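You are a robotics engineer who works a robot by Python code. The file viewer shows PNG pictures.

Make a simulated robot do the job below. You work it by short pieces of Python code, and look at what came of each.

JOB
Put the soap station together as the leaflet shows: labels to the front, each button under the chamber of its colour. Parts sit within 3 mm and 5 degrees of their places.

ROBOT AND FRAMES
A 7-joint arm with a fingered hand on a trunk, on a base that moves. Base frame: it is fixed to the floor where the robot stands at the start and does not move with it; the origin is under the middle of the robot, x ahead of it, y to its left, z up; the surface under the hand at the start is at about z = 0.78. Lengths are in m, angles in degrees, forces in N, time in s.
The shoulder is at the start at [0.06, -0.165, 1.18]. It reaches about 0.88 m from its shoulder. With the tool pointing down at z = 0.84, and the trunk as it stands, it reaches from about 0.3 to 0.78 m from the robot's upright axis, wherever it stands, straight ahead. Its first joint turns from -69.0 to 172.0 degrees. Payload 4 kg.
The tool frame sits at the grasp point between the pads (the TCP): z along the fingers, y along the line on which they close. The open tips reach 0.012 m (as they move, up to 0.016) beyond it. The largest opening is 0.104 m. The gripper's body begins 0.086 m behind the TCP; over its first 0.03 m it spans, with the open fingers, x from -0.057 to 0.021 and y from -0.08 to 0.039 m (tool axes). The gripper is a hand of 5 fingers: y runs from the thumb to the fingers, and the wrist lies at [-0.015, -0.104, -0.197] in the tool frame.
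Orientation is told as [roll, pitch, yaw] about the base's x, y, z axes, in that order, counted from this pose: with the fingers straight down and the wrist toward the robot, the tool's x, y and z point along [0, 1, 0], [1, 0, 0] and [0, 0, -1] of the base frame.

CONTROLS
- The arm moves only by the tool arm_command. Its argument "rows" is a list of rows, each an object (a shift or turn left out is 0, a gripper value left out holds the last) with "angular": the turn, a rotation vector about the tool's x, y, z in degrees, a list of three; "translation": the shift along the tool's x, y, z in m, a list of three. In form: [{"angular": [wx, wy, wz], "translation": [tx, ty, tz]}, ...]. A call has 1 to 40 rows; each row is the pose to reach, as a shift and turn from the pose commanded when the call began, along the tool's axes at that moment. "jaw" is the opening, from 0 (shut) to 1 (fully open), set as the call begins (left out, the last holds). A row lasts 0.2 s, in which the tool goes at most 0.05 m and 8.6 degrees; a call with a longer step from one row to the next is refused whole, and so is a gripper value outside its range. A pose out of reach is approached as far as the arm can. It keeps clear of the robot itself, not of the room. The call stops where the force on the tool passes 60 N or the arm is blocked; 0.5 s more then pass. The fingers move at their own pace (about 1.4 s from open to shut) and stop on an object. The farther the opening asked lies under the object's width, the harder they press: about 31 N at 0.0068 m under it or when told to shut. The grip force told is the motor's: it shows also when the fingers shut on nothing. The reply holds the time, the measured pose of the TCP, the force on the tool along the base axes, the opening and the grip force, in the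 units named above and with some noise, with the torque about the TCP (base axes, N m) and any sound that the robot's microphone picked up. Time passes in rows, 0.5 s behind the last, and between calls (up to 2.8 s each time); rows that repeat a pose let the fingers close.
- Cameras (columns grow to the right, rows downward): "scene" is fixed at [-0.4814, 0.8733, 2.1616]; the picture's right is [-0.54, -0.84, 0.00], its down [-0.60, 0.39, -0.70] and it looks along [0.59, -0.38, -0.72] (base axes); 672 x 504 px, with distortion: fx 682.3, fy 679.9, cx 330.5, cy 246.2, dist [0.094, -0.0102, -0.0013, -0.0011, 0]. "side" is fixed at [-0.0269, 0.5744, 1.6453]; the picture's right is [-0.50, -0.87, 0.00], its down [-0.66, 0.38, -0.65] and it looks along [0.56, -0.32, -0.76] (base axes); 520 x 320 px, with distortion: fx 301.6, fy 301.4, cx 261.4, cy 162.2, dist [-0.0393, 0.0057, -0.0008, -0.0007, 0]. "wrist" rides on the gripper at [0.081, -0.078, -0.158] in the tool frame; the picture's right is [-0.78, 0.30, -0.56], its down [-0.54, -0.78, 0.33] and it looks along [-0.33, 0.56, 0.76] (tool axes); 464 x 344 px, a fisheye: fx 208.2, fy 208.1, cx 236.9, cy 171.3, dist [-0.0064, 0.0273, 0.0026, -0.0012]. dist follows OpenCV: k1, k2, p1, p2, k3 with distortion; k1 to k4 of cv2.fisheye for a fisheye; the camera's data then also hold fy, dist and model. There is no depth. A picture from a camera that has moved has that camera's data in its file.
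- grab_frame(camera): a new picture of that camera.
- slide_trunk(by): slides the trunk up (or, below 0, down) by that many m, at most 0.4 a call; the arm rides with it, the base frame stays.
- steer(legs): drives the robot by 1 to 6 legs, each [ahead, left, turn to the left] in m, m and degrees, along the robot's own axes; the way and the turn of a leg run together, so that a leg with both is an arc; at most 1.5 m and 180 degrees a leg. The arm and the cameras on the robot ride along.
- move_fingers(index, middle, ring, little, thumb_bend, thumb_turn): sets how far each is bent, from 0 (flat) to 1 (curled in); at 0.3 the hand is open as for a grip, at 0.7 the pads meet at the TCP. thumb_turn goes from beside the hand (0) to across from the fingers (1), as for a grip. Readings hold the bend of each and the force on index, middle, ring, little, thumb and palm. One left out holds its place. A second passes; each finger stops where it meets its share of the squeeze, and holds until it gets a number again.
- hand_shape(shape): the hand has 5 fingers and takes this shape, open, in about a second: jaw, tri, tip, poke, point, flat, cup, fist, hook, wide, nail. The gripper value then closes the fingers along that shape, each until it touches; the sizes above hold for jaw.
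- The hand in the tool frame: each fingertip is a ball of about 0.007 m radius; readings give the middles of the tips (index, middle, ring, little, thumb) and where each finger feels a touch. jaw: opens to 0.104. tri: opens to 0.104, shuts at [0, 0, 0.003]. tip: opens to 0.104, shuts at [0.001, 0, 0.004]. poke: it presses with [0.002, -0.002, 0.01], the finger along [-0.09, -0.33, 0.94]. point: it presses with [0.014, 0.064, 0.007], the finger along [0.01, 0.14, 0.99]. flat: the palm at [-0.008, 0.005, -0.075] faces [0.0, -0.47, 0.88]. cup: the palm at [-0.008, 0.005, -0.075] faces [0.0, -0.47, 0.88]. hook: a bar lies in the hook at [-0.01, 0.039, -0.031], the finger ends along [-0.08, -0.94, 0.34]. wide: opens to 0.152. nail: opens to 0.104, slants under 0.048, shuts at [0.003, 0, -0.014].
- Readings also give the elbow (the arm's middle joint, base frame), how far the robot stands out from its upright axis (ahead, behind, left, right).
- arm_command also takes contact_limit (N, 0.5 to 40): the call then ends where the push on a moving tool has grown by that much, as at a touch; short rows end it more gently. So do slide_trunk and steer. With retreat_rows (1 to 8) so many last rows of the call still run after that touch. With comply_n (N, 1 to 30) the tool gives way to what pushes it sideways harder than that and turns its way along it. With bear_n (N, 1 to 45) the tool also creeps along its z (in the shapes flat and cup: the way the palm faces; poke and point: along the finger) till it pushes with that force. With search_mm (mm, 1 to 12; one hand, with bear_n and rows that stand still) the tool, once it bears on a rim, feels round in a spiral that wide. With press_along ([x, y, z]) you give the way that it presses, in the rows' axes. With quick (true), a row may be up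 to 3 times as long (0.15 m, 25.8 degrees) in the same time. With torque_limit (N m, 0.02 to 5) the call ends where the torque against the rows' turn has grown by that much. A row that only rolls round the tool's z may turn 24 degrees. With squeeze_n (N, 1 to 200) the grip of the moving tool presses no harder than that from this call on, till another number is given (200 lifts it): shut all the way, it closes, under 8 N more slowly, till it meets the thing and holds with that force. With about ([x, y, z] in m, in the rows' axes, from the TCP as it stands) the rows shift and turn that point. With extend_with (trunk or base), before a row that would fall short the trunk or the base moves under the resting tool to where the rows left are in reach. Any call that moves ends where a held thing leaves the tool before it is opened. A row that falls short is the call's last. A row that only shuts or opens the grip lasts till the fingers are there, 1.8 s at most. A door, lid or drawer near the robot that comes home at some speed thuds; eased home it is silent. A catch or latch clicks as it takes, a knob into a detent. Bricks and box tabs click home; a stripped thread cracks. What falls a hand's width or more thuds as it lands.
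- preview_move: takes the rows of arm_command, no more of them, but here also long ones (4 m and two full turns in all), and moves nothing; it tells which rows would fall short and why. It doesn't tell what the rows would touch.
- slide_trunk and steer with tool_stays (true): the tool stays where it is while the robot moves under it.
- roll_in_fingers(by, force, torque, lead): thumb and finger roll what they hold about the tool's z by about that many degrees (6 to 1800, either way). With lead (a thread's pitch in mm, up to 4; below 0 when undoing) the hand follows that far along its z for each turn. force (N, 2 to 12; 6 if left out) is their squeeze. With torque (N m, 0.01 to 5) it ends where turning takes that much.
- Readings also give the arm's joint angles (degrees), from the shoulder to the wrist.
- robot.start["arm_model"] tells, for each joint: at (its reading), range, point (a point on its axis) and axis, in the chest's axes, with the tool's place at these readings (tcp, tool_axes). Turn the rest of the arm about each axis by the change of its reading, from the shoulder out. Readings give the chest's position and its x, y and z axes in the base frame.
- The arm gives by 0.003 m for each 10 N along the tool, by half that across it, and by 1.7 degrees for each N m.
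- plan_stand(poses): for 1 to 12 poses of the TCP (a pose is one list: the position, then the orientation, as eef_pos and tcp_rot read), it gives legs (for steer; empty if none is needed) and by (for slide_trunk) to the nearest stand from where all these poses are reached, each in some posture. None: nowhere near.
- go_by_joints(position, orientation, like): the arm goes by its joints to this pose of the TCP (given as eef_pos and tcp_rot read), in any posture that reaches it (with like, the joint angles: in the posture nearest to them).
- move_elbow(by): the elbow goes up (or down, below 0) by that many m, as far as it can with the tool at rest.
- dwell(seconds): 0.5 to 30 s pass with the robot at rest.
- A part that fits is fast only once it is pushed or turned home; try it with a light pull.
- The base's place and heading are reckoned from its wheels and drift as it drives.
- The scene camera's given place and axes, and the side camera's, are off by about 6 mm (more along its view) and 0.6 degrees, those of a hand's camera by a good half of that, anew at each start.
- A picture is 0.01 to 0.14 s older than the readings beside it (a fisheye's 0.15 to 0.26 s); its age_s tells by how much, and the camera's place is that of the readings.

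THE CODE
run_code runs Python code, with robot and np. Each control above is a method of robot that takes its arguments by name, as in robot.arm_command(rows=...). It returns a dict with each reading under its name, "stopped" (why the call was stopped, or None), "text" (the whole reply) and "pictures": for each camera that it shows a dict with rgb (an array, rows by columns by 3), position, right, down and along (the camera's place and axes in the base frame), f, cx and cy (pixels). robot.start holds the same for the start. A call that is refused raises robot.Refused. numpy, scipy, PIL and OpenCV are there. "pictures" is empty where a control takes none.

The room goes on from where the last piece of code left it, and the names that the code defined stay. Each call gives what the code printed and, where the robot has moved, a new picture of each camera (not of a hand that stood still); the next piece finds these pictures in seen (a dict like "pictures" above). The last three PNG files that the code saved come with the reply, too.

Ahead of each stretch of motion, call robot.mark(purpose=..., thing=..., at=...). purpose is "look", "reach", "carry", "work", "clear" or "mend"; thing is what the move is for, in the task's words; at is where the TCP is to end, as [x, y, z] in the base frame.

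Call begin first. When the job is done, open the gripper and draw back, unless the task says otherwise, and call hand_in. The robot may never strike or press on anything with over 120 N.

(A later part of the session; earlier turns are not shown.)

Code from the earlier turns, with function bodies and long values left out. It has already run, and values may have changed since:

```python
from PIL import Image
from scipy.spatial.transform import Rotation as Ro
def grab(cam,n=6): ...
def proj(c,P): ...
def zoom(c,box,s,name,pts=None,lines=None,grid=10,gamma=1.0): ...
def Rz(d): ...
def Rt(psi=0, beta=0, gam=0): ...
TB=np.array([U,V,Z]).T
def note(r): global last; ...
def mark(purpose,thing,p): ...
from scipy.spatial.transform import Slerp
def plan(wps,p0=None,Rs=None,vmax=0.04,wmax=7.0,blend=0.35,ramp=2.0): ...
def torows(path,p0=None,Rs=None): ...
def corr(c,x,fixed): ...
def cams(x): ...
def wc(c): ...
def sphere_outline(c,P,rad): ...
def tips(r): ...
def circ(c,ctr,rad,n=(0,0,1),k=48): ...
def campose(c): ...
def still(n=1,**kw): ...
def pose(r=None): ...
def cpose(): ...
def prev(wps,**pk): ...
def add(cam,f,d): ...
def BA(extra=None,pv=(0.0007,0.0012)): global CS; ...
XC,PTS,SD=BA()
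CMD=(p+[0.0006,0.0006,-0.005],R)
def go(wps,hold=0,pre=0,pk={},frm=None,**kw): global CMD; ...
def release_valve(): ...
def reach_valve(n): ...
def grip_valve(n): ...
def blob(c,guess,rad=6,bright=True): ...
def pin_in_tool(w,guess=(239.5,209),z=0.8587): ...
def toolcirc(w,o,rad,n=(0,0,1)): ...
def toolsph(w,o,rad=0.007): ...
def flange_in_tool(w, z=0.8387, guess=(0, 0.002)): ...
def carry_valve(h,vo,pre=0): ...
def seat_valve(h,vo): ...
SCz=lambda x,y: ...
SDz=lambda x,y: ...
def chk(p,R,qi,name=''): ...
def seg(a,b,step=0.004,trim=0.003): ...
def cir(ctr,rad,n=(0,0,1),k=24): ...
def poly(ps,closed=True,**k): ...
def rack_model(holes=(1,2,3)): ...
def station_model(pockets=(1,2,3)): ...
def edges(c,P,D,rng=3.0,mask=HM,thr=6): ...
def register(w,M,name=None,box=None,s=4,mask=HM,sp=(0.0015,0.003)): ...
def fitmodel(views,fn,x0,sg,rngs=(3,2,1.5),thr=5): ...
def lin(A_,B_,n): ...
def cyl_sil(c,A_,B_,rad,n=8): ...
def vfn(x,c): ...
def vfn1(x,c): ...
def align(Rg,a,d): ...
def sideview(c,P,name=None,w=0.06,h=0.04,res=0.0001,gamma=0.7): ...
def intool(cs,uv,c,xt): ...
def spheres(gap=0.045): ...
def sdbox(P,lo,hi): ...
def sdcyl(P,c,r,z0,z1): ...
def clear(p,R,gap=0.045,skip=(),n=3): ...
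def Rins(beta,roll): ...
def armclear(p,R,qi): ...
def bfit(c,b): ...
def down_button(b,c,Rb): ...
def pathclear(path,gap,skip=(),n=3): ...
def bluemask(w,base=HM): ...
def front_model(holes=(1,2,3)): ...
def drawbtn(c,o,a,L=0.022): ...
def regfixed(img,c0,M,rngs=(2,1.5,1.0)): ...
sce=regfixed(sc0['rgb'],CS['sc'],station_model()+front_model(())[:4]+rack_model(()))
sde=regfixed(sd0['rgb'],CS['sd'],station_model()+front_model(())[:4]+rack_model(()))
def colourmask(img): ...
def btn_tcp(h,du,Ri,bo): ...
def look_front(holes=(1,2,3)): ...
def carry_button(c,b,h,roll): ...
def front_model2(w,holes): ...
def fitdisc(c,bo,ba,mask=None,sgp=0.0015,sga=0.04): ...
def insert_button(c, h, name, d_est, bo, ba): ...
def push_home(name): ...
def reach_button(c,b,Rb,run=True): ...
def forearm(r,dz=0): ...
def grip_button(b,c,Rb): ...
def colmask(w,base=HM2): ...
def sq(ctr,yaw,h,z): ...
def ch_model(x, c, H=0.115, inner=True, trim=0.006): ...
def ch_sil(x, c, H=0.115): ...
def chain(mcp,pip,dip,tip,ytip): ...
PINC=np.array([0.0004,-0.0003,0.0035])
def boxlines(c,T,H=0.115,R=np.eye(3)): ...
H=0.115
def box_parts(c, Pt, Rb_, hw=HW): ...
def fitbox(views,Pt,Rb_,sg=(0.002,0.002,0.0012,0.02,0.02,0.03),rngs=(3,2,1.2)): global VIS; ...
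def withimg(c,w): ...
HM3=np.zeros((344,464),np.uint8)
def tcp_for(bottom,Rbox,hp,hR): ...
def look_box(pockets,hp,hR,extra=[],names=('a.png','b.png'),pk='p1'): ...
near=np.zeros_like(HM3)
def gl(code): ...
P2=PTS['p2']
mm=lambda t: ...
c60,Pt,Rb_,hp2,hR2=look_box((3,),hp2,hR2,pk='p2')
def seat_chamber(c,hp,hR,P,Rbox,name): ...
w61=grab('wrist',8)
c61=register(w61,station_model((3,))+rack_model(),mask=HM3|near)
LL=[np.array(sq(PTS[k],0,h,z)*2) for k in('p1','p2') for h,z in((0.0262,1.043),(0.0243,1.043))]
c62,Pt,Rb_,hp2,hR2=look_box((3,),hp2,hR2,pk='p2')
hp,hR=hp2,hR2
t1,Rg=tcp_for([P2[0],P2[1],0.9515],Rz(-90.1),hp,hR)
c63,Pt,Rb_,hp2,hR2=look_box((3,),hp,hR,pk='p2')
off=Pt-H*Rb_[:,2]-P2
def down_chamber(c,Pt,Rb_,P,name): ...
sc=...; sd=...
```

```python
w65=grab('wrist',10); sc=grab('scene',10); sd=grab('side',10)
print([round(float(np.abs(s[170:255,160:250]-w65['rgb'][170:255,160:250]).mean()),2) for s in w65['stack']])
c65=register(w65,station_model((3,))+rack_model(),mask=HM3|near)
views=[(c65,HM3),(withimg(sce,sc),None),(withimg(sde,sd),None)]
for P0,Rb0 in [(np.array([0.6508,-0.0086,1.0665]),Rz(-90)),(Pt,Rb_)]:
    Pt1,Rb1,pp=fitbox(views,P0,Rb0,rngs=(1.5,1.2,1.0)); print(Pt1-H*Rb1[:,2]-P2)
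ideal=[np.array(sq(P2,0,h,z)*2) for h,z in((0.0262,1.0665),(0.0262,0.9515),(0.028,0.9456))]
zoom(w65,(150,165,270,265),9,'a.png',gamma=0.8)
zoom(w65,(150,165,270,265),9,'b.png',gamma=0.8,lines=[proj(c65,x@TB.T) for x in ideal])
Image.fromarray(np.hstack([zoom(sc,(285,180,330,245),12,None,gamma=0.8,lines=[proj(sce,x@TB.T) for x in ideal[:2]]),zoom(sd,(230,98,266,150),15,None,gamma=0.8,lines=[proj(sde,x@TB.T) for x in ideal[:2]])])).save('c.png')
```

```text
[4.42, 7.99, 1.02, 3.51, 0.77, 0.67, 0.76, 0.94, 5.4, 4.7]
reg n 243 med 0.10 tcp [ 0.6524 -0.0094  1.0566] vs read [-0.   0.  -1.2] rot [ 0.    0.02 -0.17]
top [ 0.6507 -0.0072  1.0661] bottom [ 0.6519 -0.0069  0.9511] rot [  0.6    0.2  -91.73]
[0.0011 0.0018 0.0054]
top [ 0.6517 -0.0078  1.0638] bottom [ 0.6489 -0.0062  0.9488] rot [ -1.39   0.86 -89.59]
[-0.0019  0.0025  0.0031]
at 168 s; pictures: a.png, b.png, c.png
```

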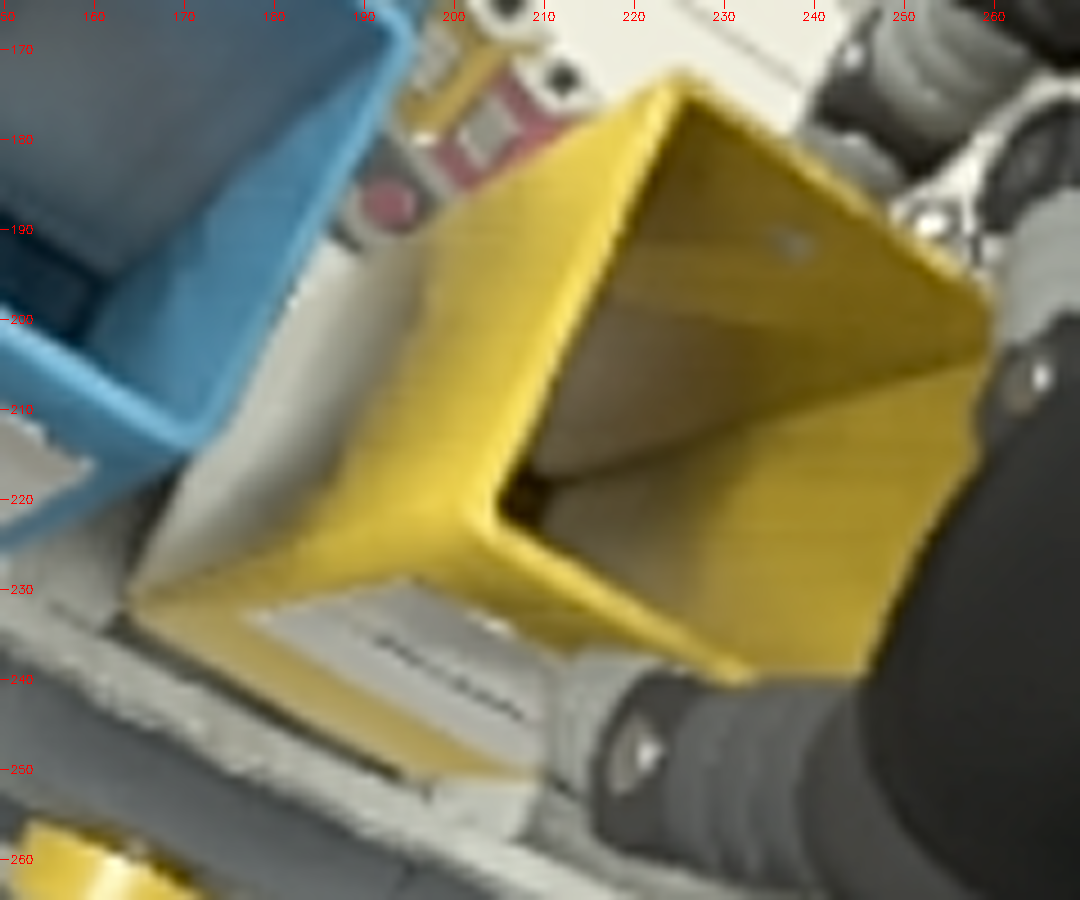

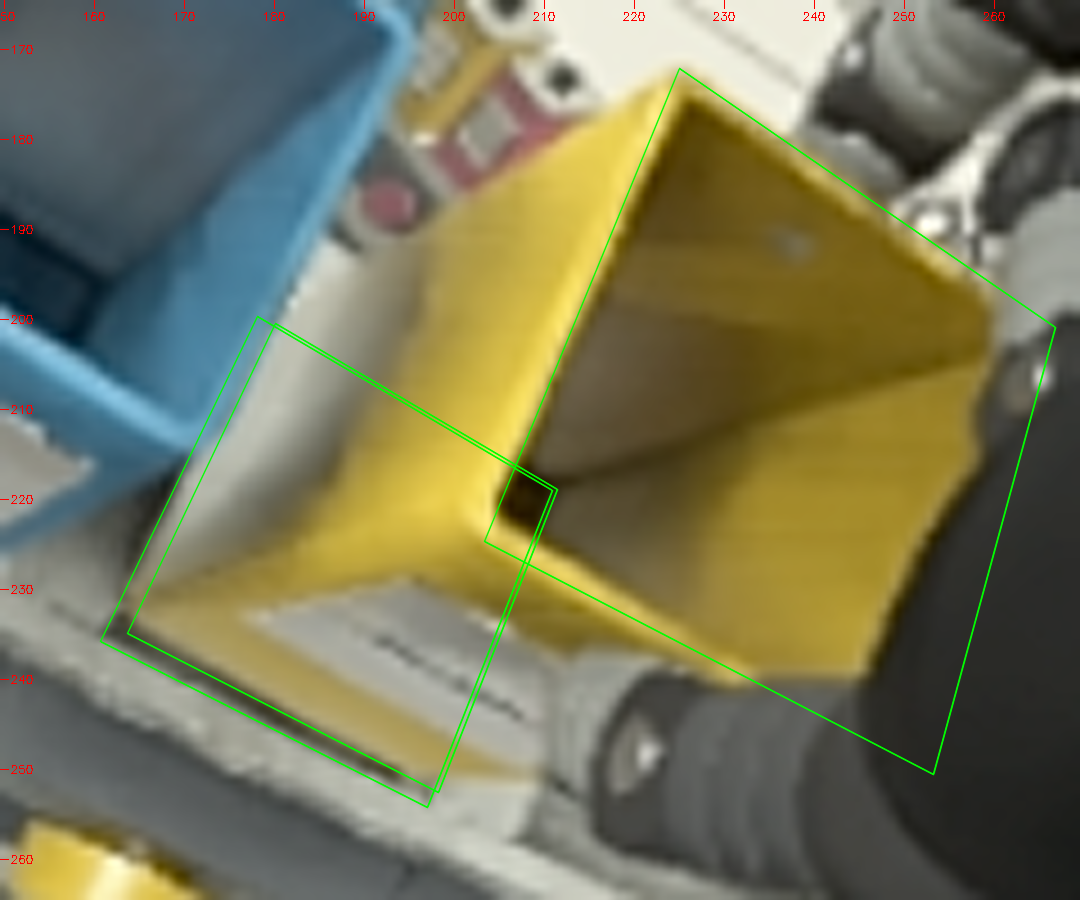

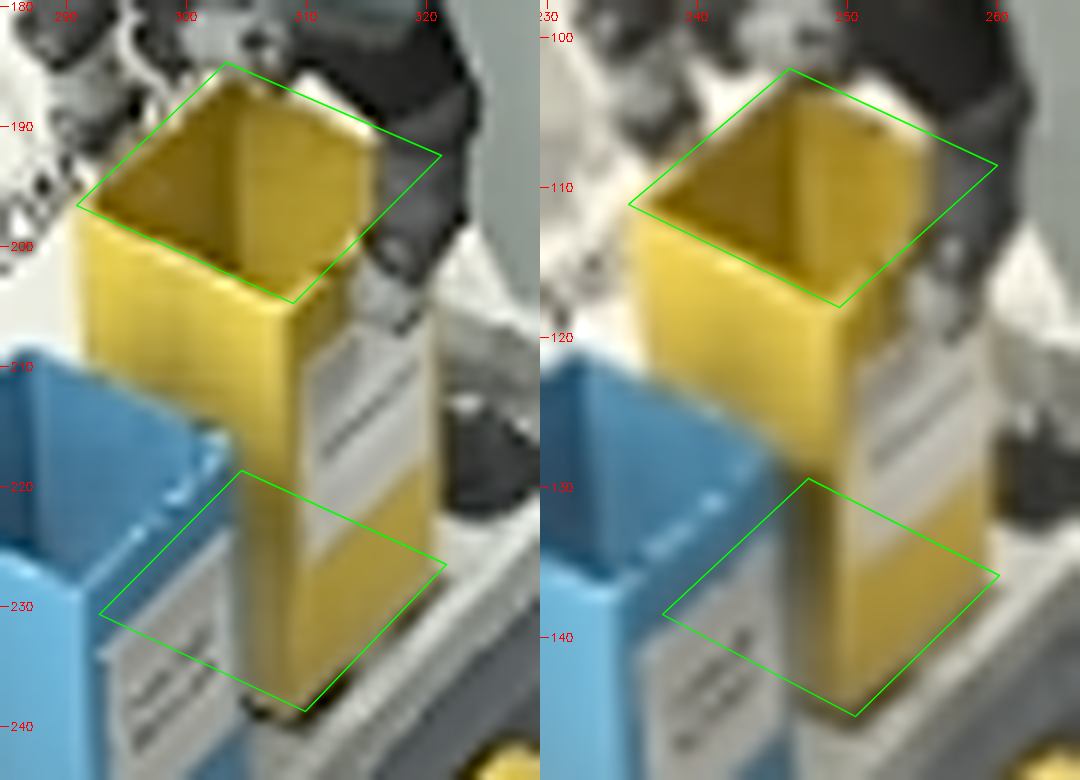

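```python
cc=dict(c65)
t1=c65['tcp']+[-0.0007,-0.0013,-0.001]; R1=Rz(1.0)@c65['R']; t2=t1+[0,0,0.926-0.9512]
mark('carry','yellow chamber',t2+[0,0,0.003])
r=go([(t1,R1,0.003),(t2,R1,0.004)],frm=(c65['tcp'],c65['R']),pk=dict(wmax=1.5,blend=0.1,ramp=1),contact_limit=5)
pa,Ra=cpose(); zb=pa[2]-(t2[2]-0.925); print('foot z',zb)
if zb<0.934:
    mark('work','yellow chamber',pa-[0,0,0.002])
    r=go([(pa-[0,0,0.011],Ra,0.003)],frm=(pa,Ra),pk=dict(ramp=0.5),contact_limit=20)
w66=grab('wrist',8); sc=grab('scene',8); sd=grab('side',8)
c66=register(w66,station_model((3,))+rack_model(),mask=HM3|near)
zoom(w66,(90,110,300,300),5,'a.png',gamma=0.8,lines=[proj(c66,x@TB.T) for x in LL])
Image.fromarray(np.hstack([zoom(sc,(270,180,340,265),8,None,gamma=0.8,lines=[proj(sce,x@TB.T) for x in LL[::2]]),zoom(sd,(215,100,275,168),10,None,gamma=0.8,lines=[proj(sde,x@TB.T) for x in LL[::2]])])).save('b.png')
```

```text
t 170.0 uvz [ 0.6514 -0.0099  1.0362] rot [-0.5, -0.6, 25.5] F [-0.1 -0.7  0.4] T [0.01, 0.0, -0.02] gap 0.0447 grip 20.1 stop stopped in row 8: the force on the tool changed by as much as was asked; the commanded pose now lies on the row's line, as far along as the tool got
  q [67.6, 34.6, -53.3, 107.8, 44.4, -97.1, 52.6] ff [19.8, 0.0, 0.0, 0.0, 19.6, 0.0] bend [0.52, 1.0, 1.0, 1.0, 0.55, 1.0]
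   touch: [[0.0, 0.0255, 0.0034], -, -, -, [0.0, -0.0276, 0.0037]] | joints allow a turn about the tool's z of: [140.0, -200.0] | stopped in row 8: the force on the tool changed by as much as was asked; the commanded pose now lies on the row's line, as far along as the tool got
   cam pose [ 0.6504 -0.0106  1.0363] err mm [-1.2  0.1  5.9] rot err [ 0.26  0.21 -0.19]
foot z 0.9308528188824134
t 171.2 uvz [ 0.6523 -0.0107  1.0353] rot [-0.3, -1.2, 25.5] F [ 1.2 -0.8 14.9] T [-0.08, 0.13, 0.02] gap 0.0455 grip 19.7 stop None
  q [67.1, 34.7, -53.3, 107.7, 43.8, -96.4, 52.6] ff [21.7, 0.1, 0.0, 0.0, 20.1, 0.1] bend [0.52, 1.0, 1.0, 1.0, 0.55, 1.0]
   touch: [[0.0004, 0.0267, 0.004], -, -, -, [-0.0003, -0.0287, 0.0035]] | joints allow a turn about the tool's z of: [130.0, -200.0]
   cam pose [ 0.6517 -0.0095  1.036 ] err mm [ 1.3  1.1 10.8] rot err [ 0.28 -0.47  0.05]
reg n 236 med 0.12 tcp [ 0.6515 -0.0105  1.0348] vs read [-0.2 -1.  -1.2] rot [-0.11  0.04 -0.09]
at 171 s; pictures: scene, wrist, side, a.png, b.png
```

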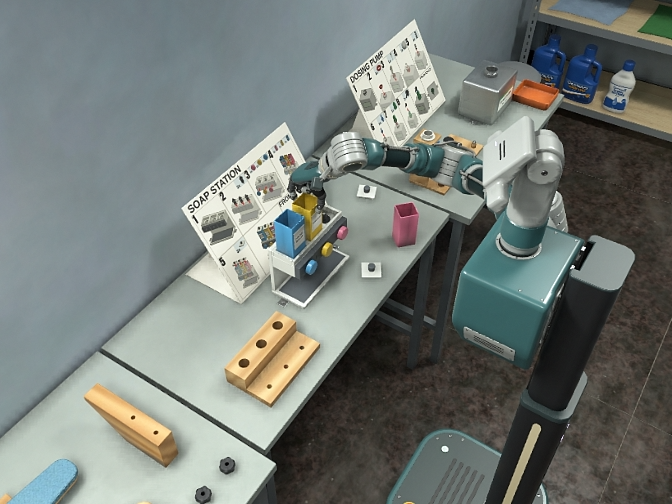

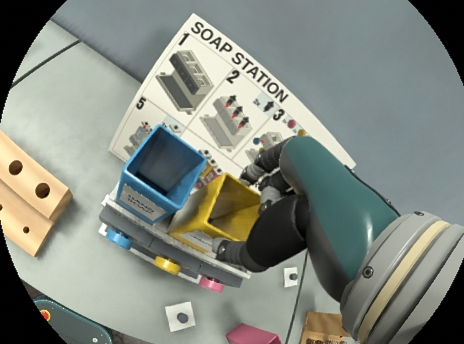

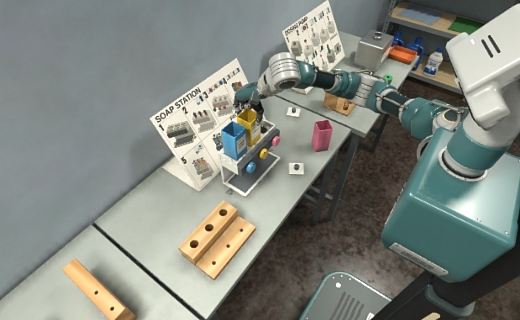

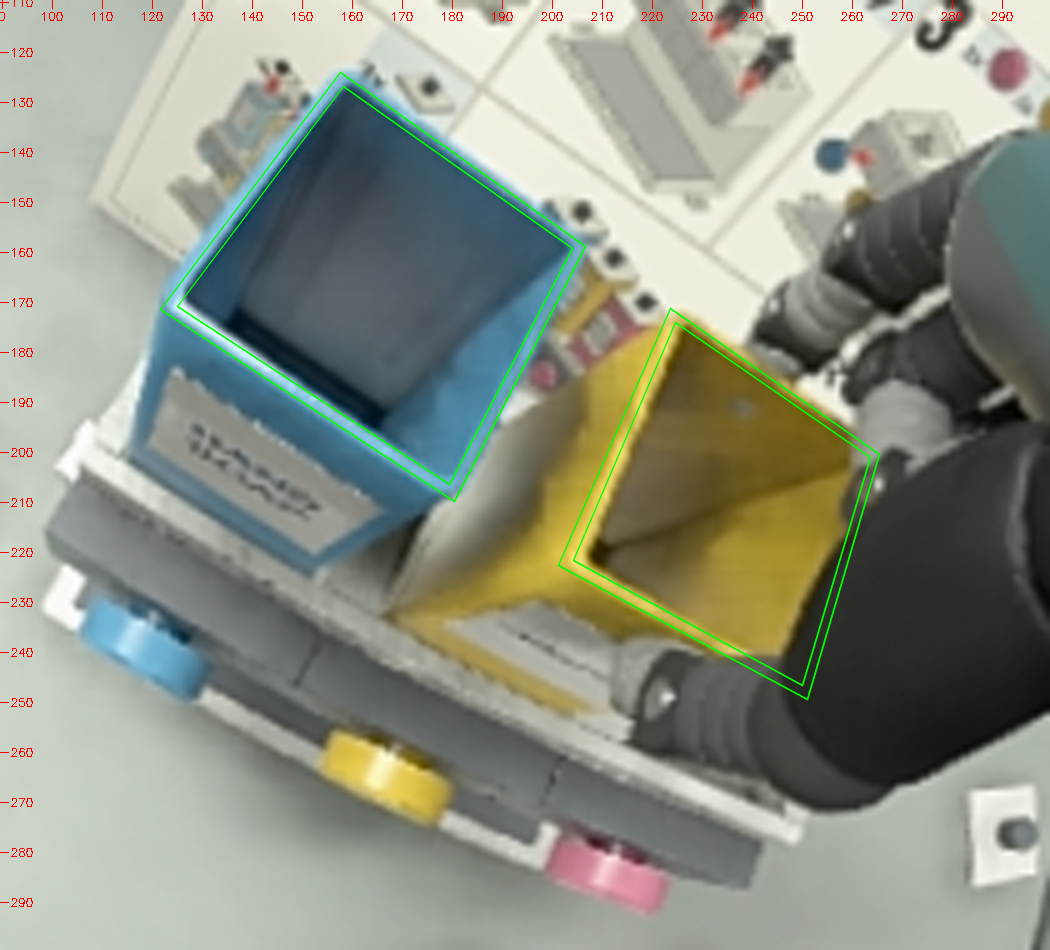

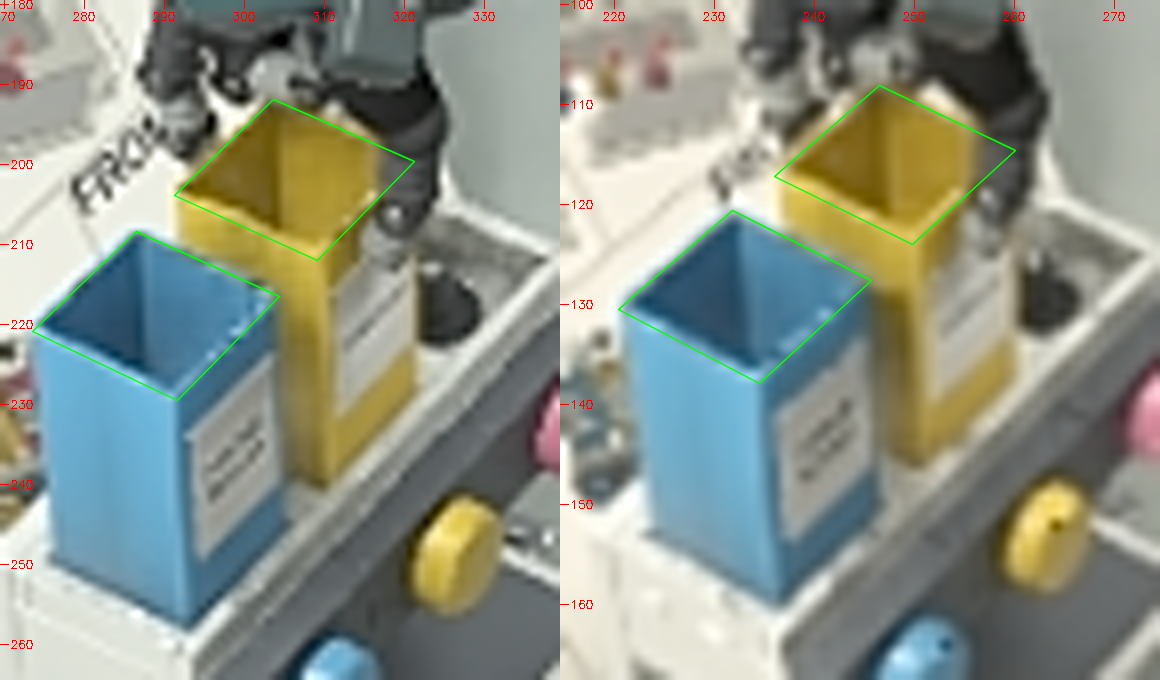

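```python
def let_go(name,dz=0.0098):
    pa,Ra=CMD; mark('clear',name,pa+[0,0,0.05])
    return go([(pa+[0,0,dz],Ra,0.01)],frm=CMD,pk=dict(ramp=0.5))
pa,Ra=CMD; pa=pa+[0,0,0.0098]
gP=np.array([0.502,-0.2632,0.8847]); RP=Rt(47.3)
WP=[(pa+[0,0,0.02],Ra,0.015),(pa+[-0.003,-0.006,0.05],Ra,0.03),(np.array([0.57,-0.16,1.05]),Rt(28)),(gP+[0,0,0.10],RP),(gP+[0,0,0.039],RP,0.025)]
path=plan(WP,pa,Ra); txt=robot.preview_move(rows=torows(path,*CMD))['text'].split('\n')[0]; print(len(path),txt)
qq=np.array(last['joint angles'])
for w_ in WP[2:]+[(gP,RP)]: qq=chk(w_[0],w_[1],qq)
if 'every row' in txt:
    let_go('yellow chamber')
    mark('reach','pink chamber',gP)
    r=go(WP,frm=CMD,pre=2,hold=1,jaw=0.66)
    w67=grab('wrist',8); sc=grab('scene',10); sd=grab('side',10)
    c67=register(w67,station_model((3,)),mask=HM3)
    Pp,Rp,ppp=fitbox([(c67,HM3)],np.array([0.502,-0.2632,0.8955]),Rz(47.3),sg=(0.003,0.003,0.0004,0.002,0.002,0.08))
    print(Pp-c67['tcp'])
    zoom(w67,(60,0,400,280),3,'a.png',gamma=0.8,pts=ppp[0],lines=[proj(c67,x@TB.T) for x in LL[::2]])
    Image.fromarray(np.hstack([zoom(sc,(270,180,340,265),8,None,gamma=0.8,lines=[proj(sce,x@TB.T) for x in LL[::2]]),zoom(sd,(215,100,275,168),10,None,gamma=0.8,lines=[proj(sde,x@TB.T) for x in LL[::2]])])).save('b.png')
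```

```text
15 every row is in reach
           [ 67.  71. -53. 115.  81. -71.  14.] err 0.0000 margin 29 elbow [ 0.244 -0.413  1.155] wrist [ 0.485 -0.222  1.247] cam [ 0.463 -0.125  1.208]
           [ 53.  92. -55. 111. 111. -55. -35.] err 0.0000 margin 33 elbow [ 0.134 -0.436  1.199] wrist [ 0.442 -0.35   1.182] cam [ 0.389 -0.265  1.143]
           [ 44.  91. -57. 110. 109. -46. -39.] err 0.0000 margin 34 elbow [ 0.141 -0.436  1.19 ] wrist [ 0.442 -0.35   1.121] cam [ 0.389 -0.265  1.082]
           [ 36.  88. -54. 108. 108. -42. -41.] err 0.0000 margin 36 elbow [ 0.149 -0.435  1.178] wrist [ 0.442 -0.35   1.082] cam [ 0.389 -0.265  1.043]
t 171.9 uvz [ 0.6503 -0.0114  1.0355] rot [-0.4, -0.8, 25.6] F [ 1.3 -1.1  2.8] T [-0.01, -0.04, 0.02] gap 0.0455 grip 20.6 stop None
  q [67.4, 34.6, -53.2, 107.8, 44.2, -96.9, 52.5] ff [19.9, 0.0, 0.1, 0.1, 19.0, 0.0] bend [0.52, 1.0, 1.0, 1.0, 0.55, 1.0]
   touch: [[0.0011, 0.0259, 0.003], -, -, -, [0.0009, -0.0278, 0.0037]] | joints allow a turn about the tool's z of: [140.0, -200.0]
   cam pose [ 0.6514 -0.0103  1.0374] err mm [1.  0.3 2.4] rot err [ 0.02 -0.13  0.09]
t 176.9 uvz [ 0.5018 -0.2624  0.9232] rot [-0.1, -0.2, 71.7] F [ 0.6  0.8 -0.2] T [0.01, 0.01, -0.01] gap 0.0679 grip 0.2 stop None
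  q [27.3, 92.1, -41.0, 110.8, 109.7, -45.0, -39.2] ff [0.1, 0.1, 0.0, 0.0, 0.1, 0.0] bend [0.43, 0.93, 0.95, 0.96, 0.44, 1.0]
   joints allow a turn about the tool's z of: [170.0, -160.0]
   cam pose [ 0.5028 -0.2623  0.9219] err mm [ 0.8  0.9 -1.8] rot err [ 0.12 -0.08  0.07]
reg n 167 med 0.13 tcp [ 0.5025 -0.2623  0.9237] vs read [-0.3 -0.   1.9] rot [0.14 0.08 0.06]
top [ 0.5022 -0.2637  0.8956] bottom [ 0.502  -0.2632  0.7806] rot [ 0.23 -0.11 47.62]
[-0.0004 -0.0014 -0.0281]
at 177 s; pictures: scene, wrist, side, a.png, b.png
```

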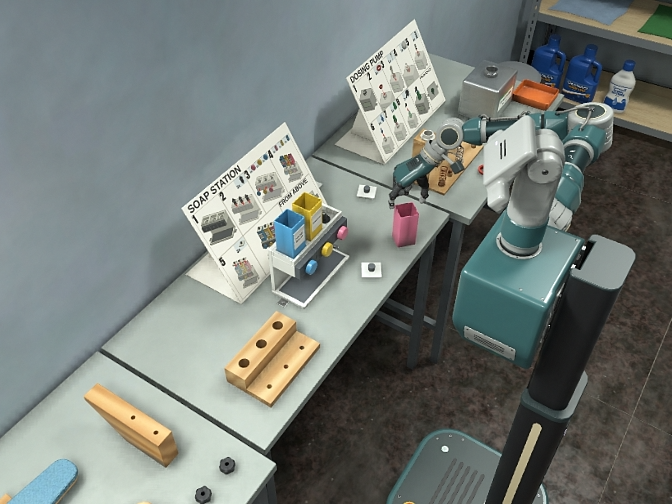

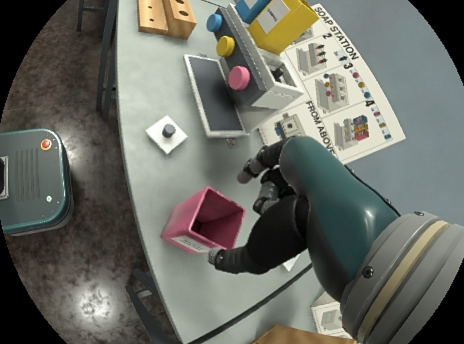

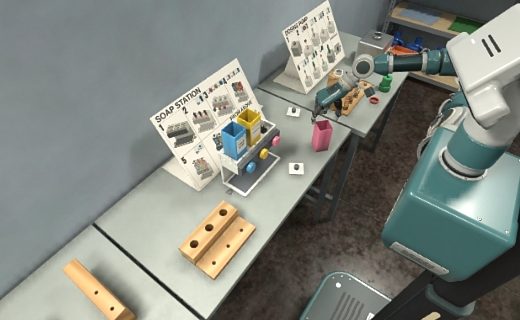

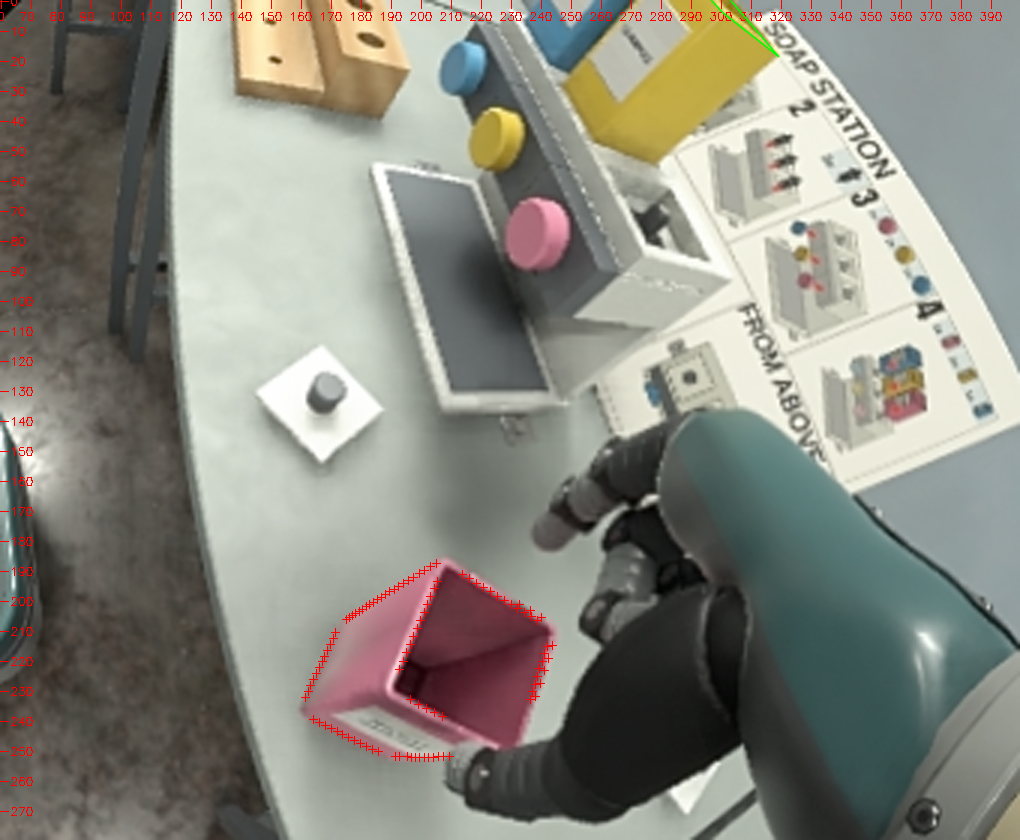

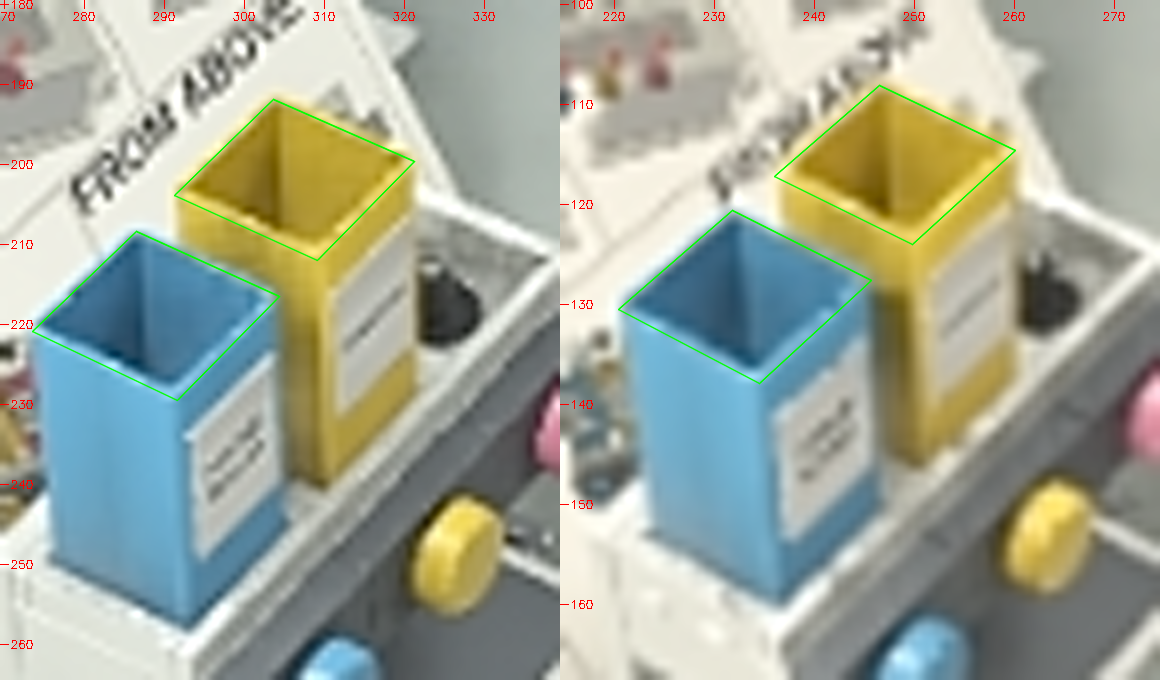

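```python
Rg=Rt(47.5); g=np.array([0.5022,-0.2636,0.8812])-Rg@PINC; print(g)
mark('reach','pink chamber',g)
r=go([(g+[0,0,0.02],Rg,0.015),(g,Rg,0.012)],frm=(c67['tcp'],c67['R']))
if r['stopped'] is None and np.abs(r['ft_force']).max()<2.5 and max(r['finger forces'])<1:
    r=still(1,jaw=0,squeeze_n=20)
    w68=grab('wrist',8); sc=grab('scene',8); sd=grab('side',8)
    c68=register(w68,station_model((3,))+front_model2(w68,()),mask=HM3)
    Pp2,Rp2,ppp=fitbox([(c68,HM3),(withimg(sce,sc),None),(withimg(sde,sd),None)],np.array([0.5022,-0.2636,0.8955]),Rz(47.5))
    zoom(w68,(140,140,300,300),6,'a.png',gamma=0.8,pts=ppp[0])
    p,R=c68['tcp'],c68['R']; hpP=R.T@(Pp2-p); hRP=R.T@Rp2; print(hpP,hRP)
```

```text
[ 0.5027 -0.2636  0.8847]
t 178.2 uvz [ 0.5037 -0.2654  0.8836] rot [0.0, -0.2, 71.7] F [-0.   1.4  0.2] T [-0.03, 0.0, 0.01] gap 0.0679 grip 0.0 stop None
  q [24.7, 89.3, -43.4, 108.4, 108.0, -41.3, -41.8] ff [0.1, 0.0, 0.1, 0.0, 0.0, 0.0] bend [0.43, 0.93, 0.95, 0.96, 0.44, 1.0]
   joints allow a turn about the tool's z of: [20.0, -160.0]
   cam pose [ 0.5034 -0.2648  0.8827] err mm [ 0.7 -1.2 -2. ] rot err [ 0.09 -0.07 -0.03]
t 179.7 uvz [ 0.5035 -0.2653  0.884 ] rot [-0.1, -0.2, 71.7] F [0.2 0.1 0.3] T [0.01, -0.02, 0.01] gap 0.0462 grip 19.8 stop None
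  q [24.7, 89.3, -43.4, 108.4, 107.9, -41.3, -41.7] ff [18.8, 0.0, 0.1, 0.0, 18.8, 0.1] bend [0.52, 0.97, 0.98, 1.0, 0.55, 1.0]
   mean force: [-0.1, 0.11, 0.05] | touch: [[0.0011, 0.0263, 0.0046], -, -, -, [0.0004, -0.0276, 0.0022]] | joints allow a turn about the tool's z of: [20.0, -160.0]
reg n 349 med 0.12 tcp [ 0.502  -0.2665  0.8849] vs read [-1.2 -1.8  1.7] rot [0.06 0.04 0.08]
top [ 0.5018 -0.2655  0.8942] bottom [ 0.5014 -0.2642  0.7792] rot [ 0.58 -0.33 47.05]
[ 0.0009  0.0006 -0.0094] [[-0.0063  0.9999 -0.0096]
 [ 1.      0.0063 -0.0024]
 [-0.0023 -0.0096 -1.    ]]
at 180 s; pictures: scene, wrist, side, a.png
```

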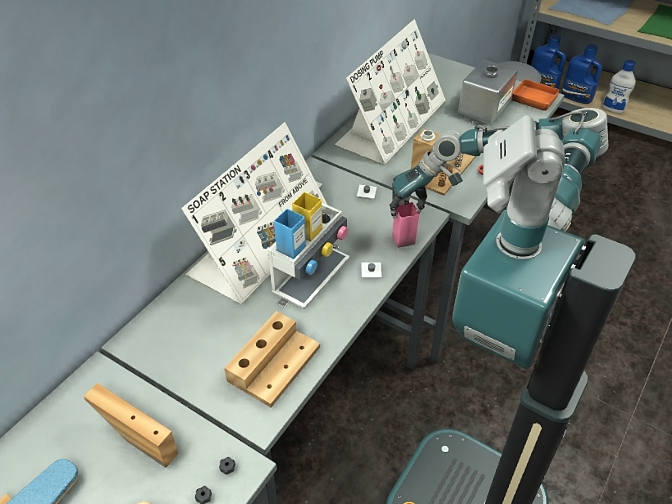

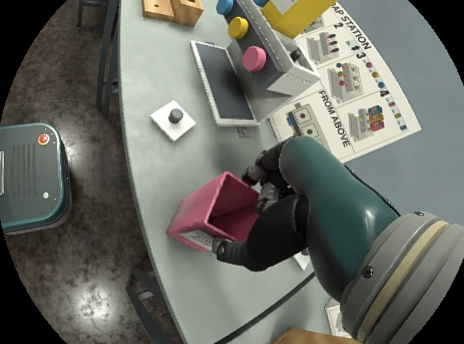

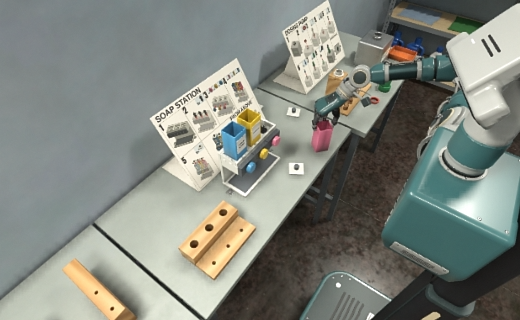

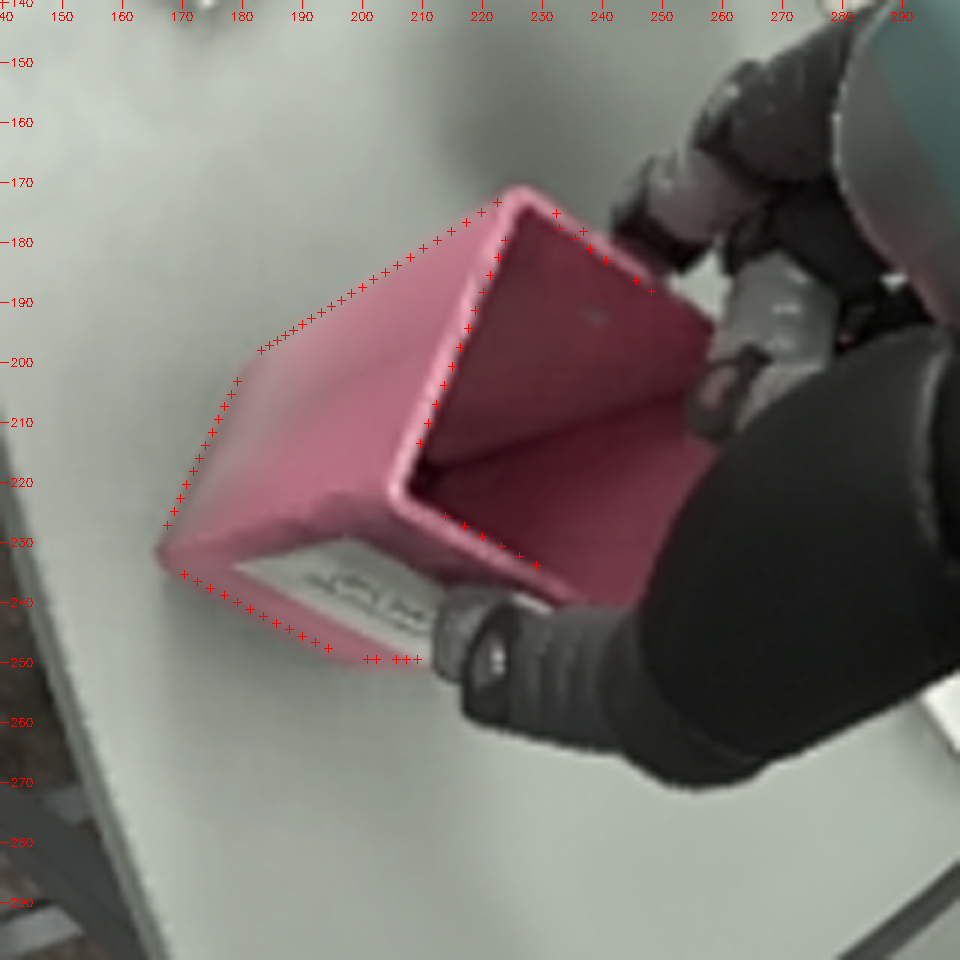

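```python
p,R=np.array([0.5027,-0.2655,0.8847]),c68['R']
hp=np.array([0.0009,0.0002,-0.0103]); hR=R.T@Rz(47.2); print(hR)
P3=PTS['p3']
tg,Rg=tcp_for([P3[0],P3[1],0.956],Rz(-0.1),hp,hR); print(tg)
mid=Slerp([0,1],Ro.from_matrix([R,Rg])); mm=lambda t: mid(t).as_matrix()
WP=[(p+[0,0,0.025],R,0.02),(np.array([0.515,-0.25,1.01]),mm(0.2),0.035),(np.array([0.565,-0.19,1.09]),mm(0.6),0.035),(np.array([0.635,-0.10,1.09]),mm(1),0.03),(tg+[0,0,0.016],Rg,0.015),(tg,Rg,0.008)]
path=plan(WP,p,R); print(len(path))
for pp_,RR in path:
    B=pp_+RR@hp-H*(RR@hR)[:,2]; print(B.round(3),round(np.degrees(np.arctan2((RR@hR)[1,0],(RR@hR)[0,0]))),end='; ')
txt=robot.preview_move(rows=torows(path,p,R))['text'].split('\n')[0]; print(txt)
if 'every row' in txt:
    mark('carry','pink chamber',tg-[0,0,0.028])
    r=go(WP,frm=(p,R),hold=2)
    def rim_model(k):
        return poly(sq(PTS[k],0,0.0243,1.043))
    c69,Pt,Rb_,hp2,hR2=look_box((),hp,hR,extra=front_model2(seen['wrist'],())[:3],pk='p3')
    print('foot off',Pt-H*Rb_[:,2]-P3, hp2)
    w69=grab('wrist',8)
    ideal=[np.array(sq(P3,0,h,z)*2) for h,z in((0.0262,Pt[2]),(0.0262,Pt[2]-H),(0.028,0.9456))]
    zoom(w69,(90,120,270,290),6,'c.png',gamma=0.8,lines=[proj(c69,x@TB.T) for x in ideal+LL])
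```

```text
[[-0.0037  1.      0.0004]
 [ 1.      0.0037  0.0034]
 [ 0.0034  0.0005 -1.    ]]
[ 0.6506 -0.0814  1.0607]
18
[ 0.502 -0.265  0.785] 47; [ 0.502 -0.265  0.799] 47; [ 0.505 -0.261  0.827] 45; [ 0.509 -0.256  0.859] 42; [ 0.513 -0.251  0.891] 39; [ 0.523 -0.239  0.918] 35; [ 0.538 -0.222  0.942] 29; [ 0.552 -0.204  0.965] 24; [ 0.568 -0.185  0.983] 18; [ 0.585 -0.163  0.985] 13; [ 0.602 -0.141  0.985] 9; [ 0.62  -0.119  0.985] 4; [ 0.635 -0.099  0.984] 0; [ 0.644 -0.089  0.978] 0; [ 0.65  -0.081  0.971] 0; [ 0.651 -0.081  0.963] 0; [ 0.651 -0.081  0.958] 0; [ 0.651 -0.081  0.956] 0; every row is in reach
t 184.0 uvz [ 0.651  -0.0798  1.0581] rot [-0.5, -0.1, 24.8] F [-0.5 -0.1 -1.3] T [0.04, 0.0, 0.0] gap 0.0455 grip 20.0 stop None
  q [66.2, 42.4, -46.6, 108.1, 49.5, -96.4, 45.6] ff [19.0, 0.0, 0.0, 0.1, 18.9, 0.0] bend [0.52, 1.0, 1.0, 1.0, 0.55, 0.99]
   mean force: [-0.05, 0.03, -0.54] | touch: [[0.001, 0.0271, 0.0038], -, -, -, [0.002, -0.0268, 0.0024]] | joints allow a turn about the tool's z of: [150.0, -190.0]
   cam pose [ 0.6503 -0.0798  1.0583] err mm [-0.3  1.6 -2.4] rot err [-0.46  0.19  0.41]
reg n 354 med 0.45 tcp [ 0.6543 -0.0786  1.0576] vs read [ 4.   1.2 -0.7] rot [ 0.34 -0.17 -0.45]
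top [ 0.6537 -0.075   1.0698] bottom [ 0.6503 -0.0737  0.9549] rot [0.66 1.66 0.72]
foot off [-0.0004  0.0068  0.0093] [ 0.0035 -0.0005 -0.0123]
at 184 s; pictures: scene, wrist, side, a.png, b.png, c.png
```

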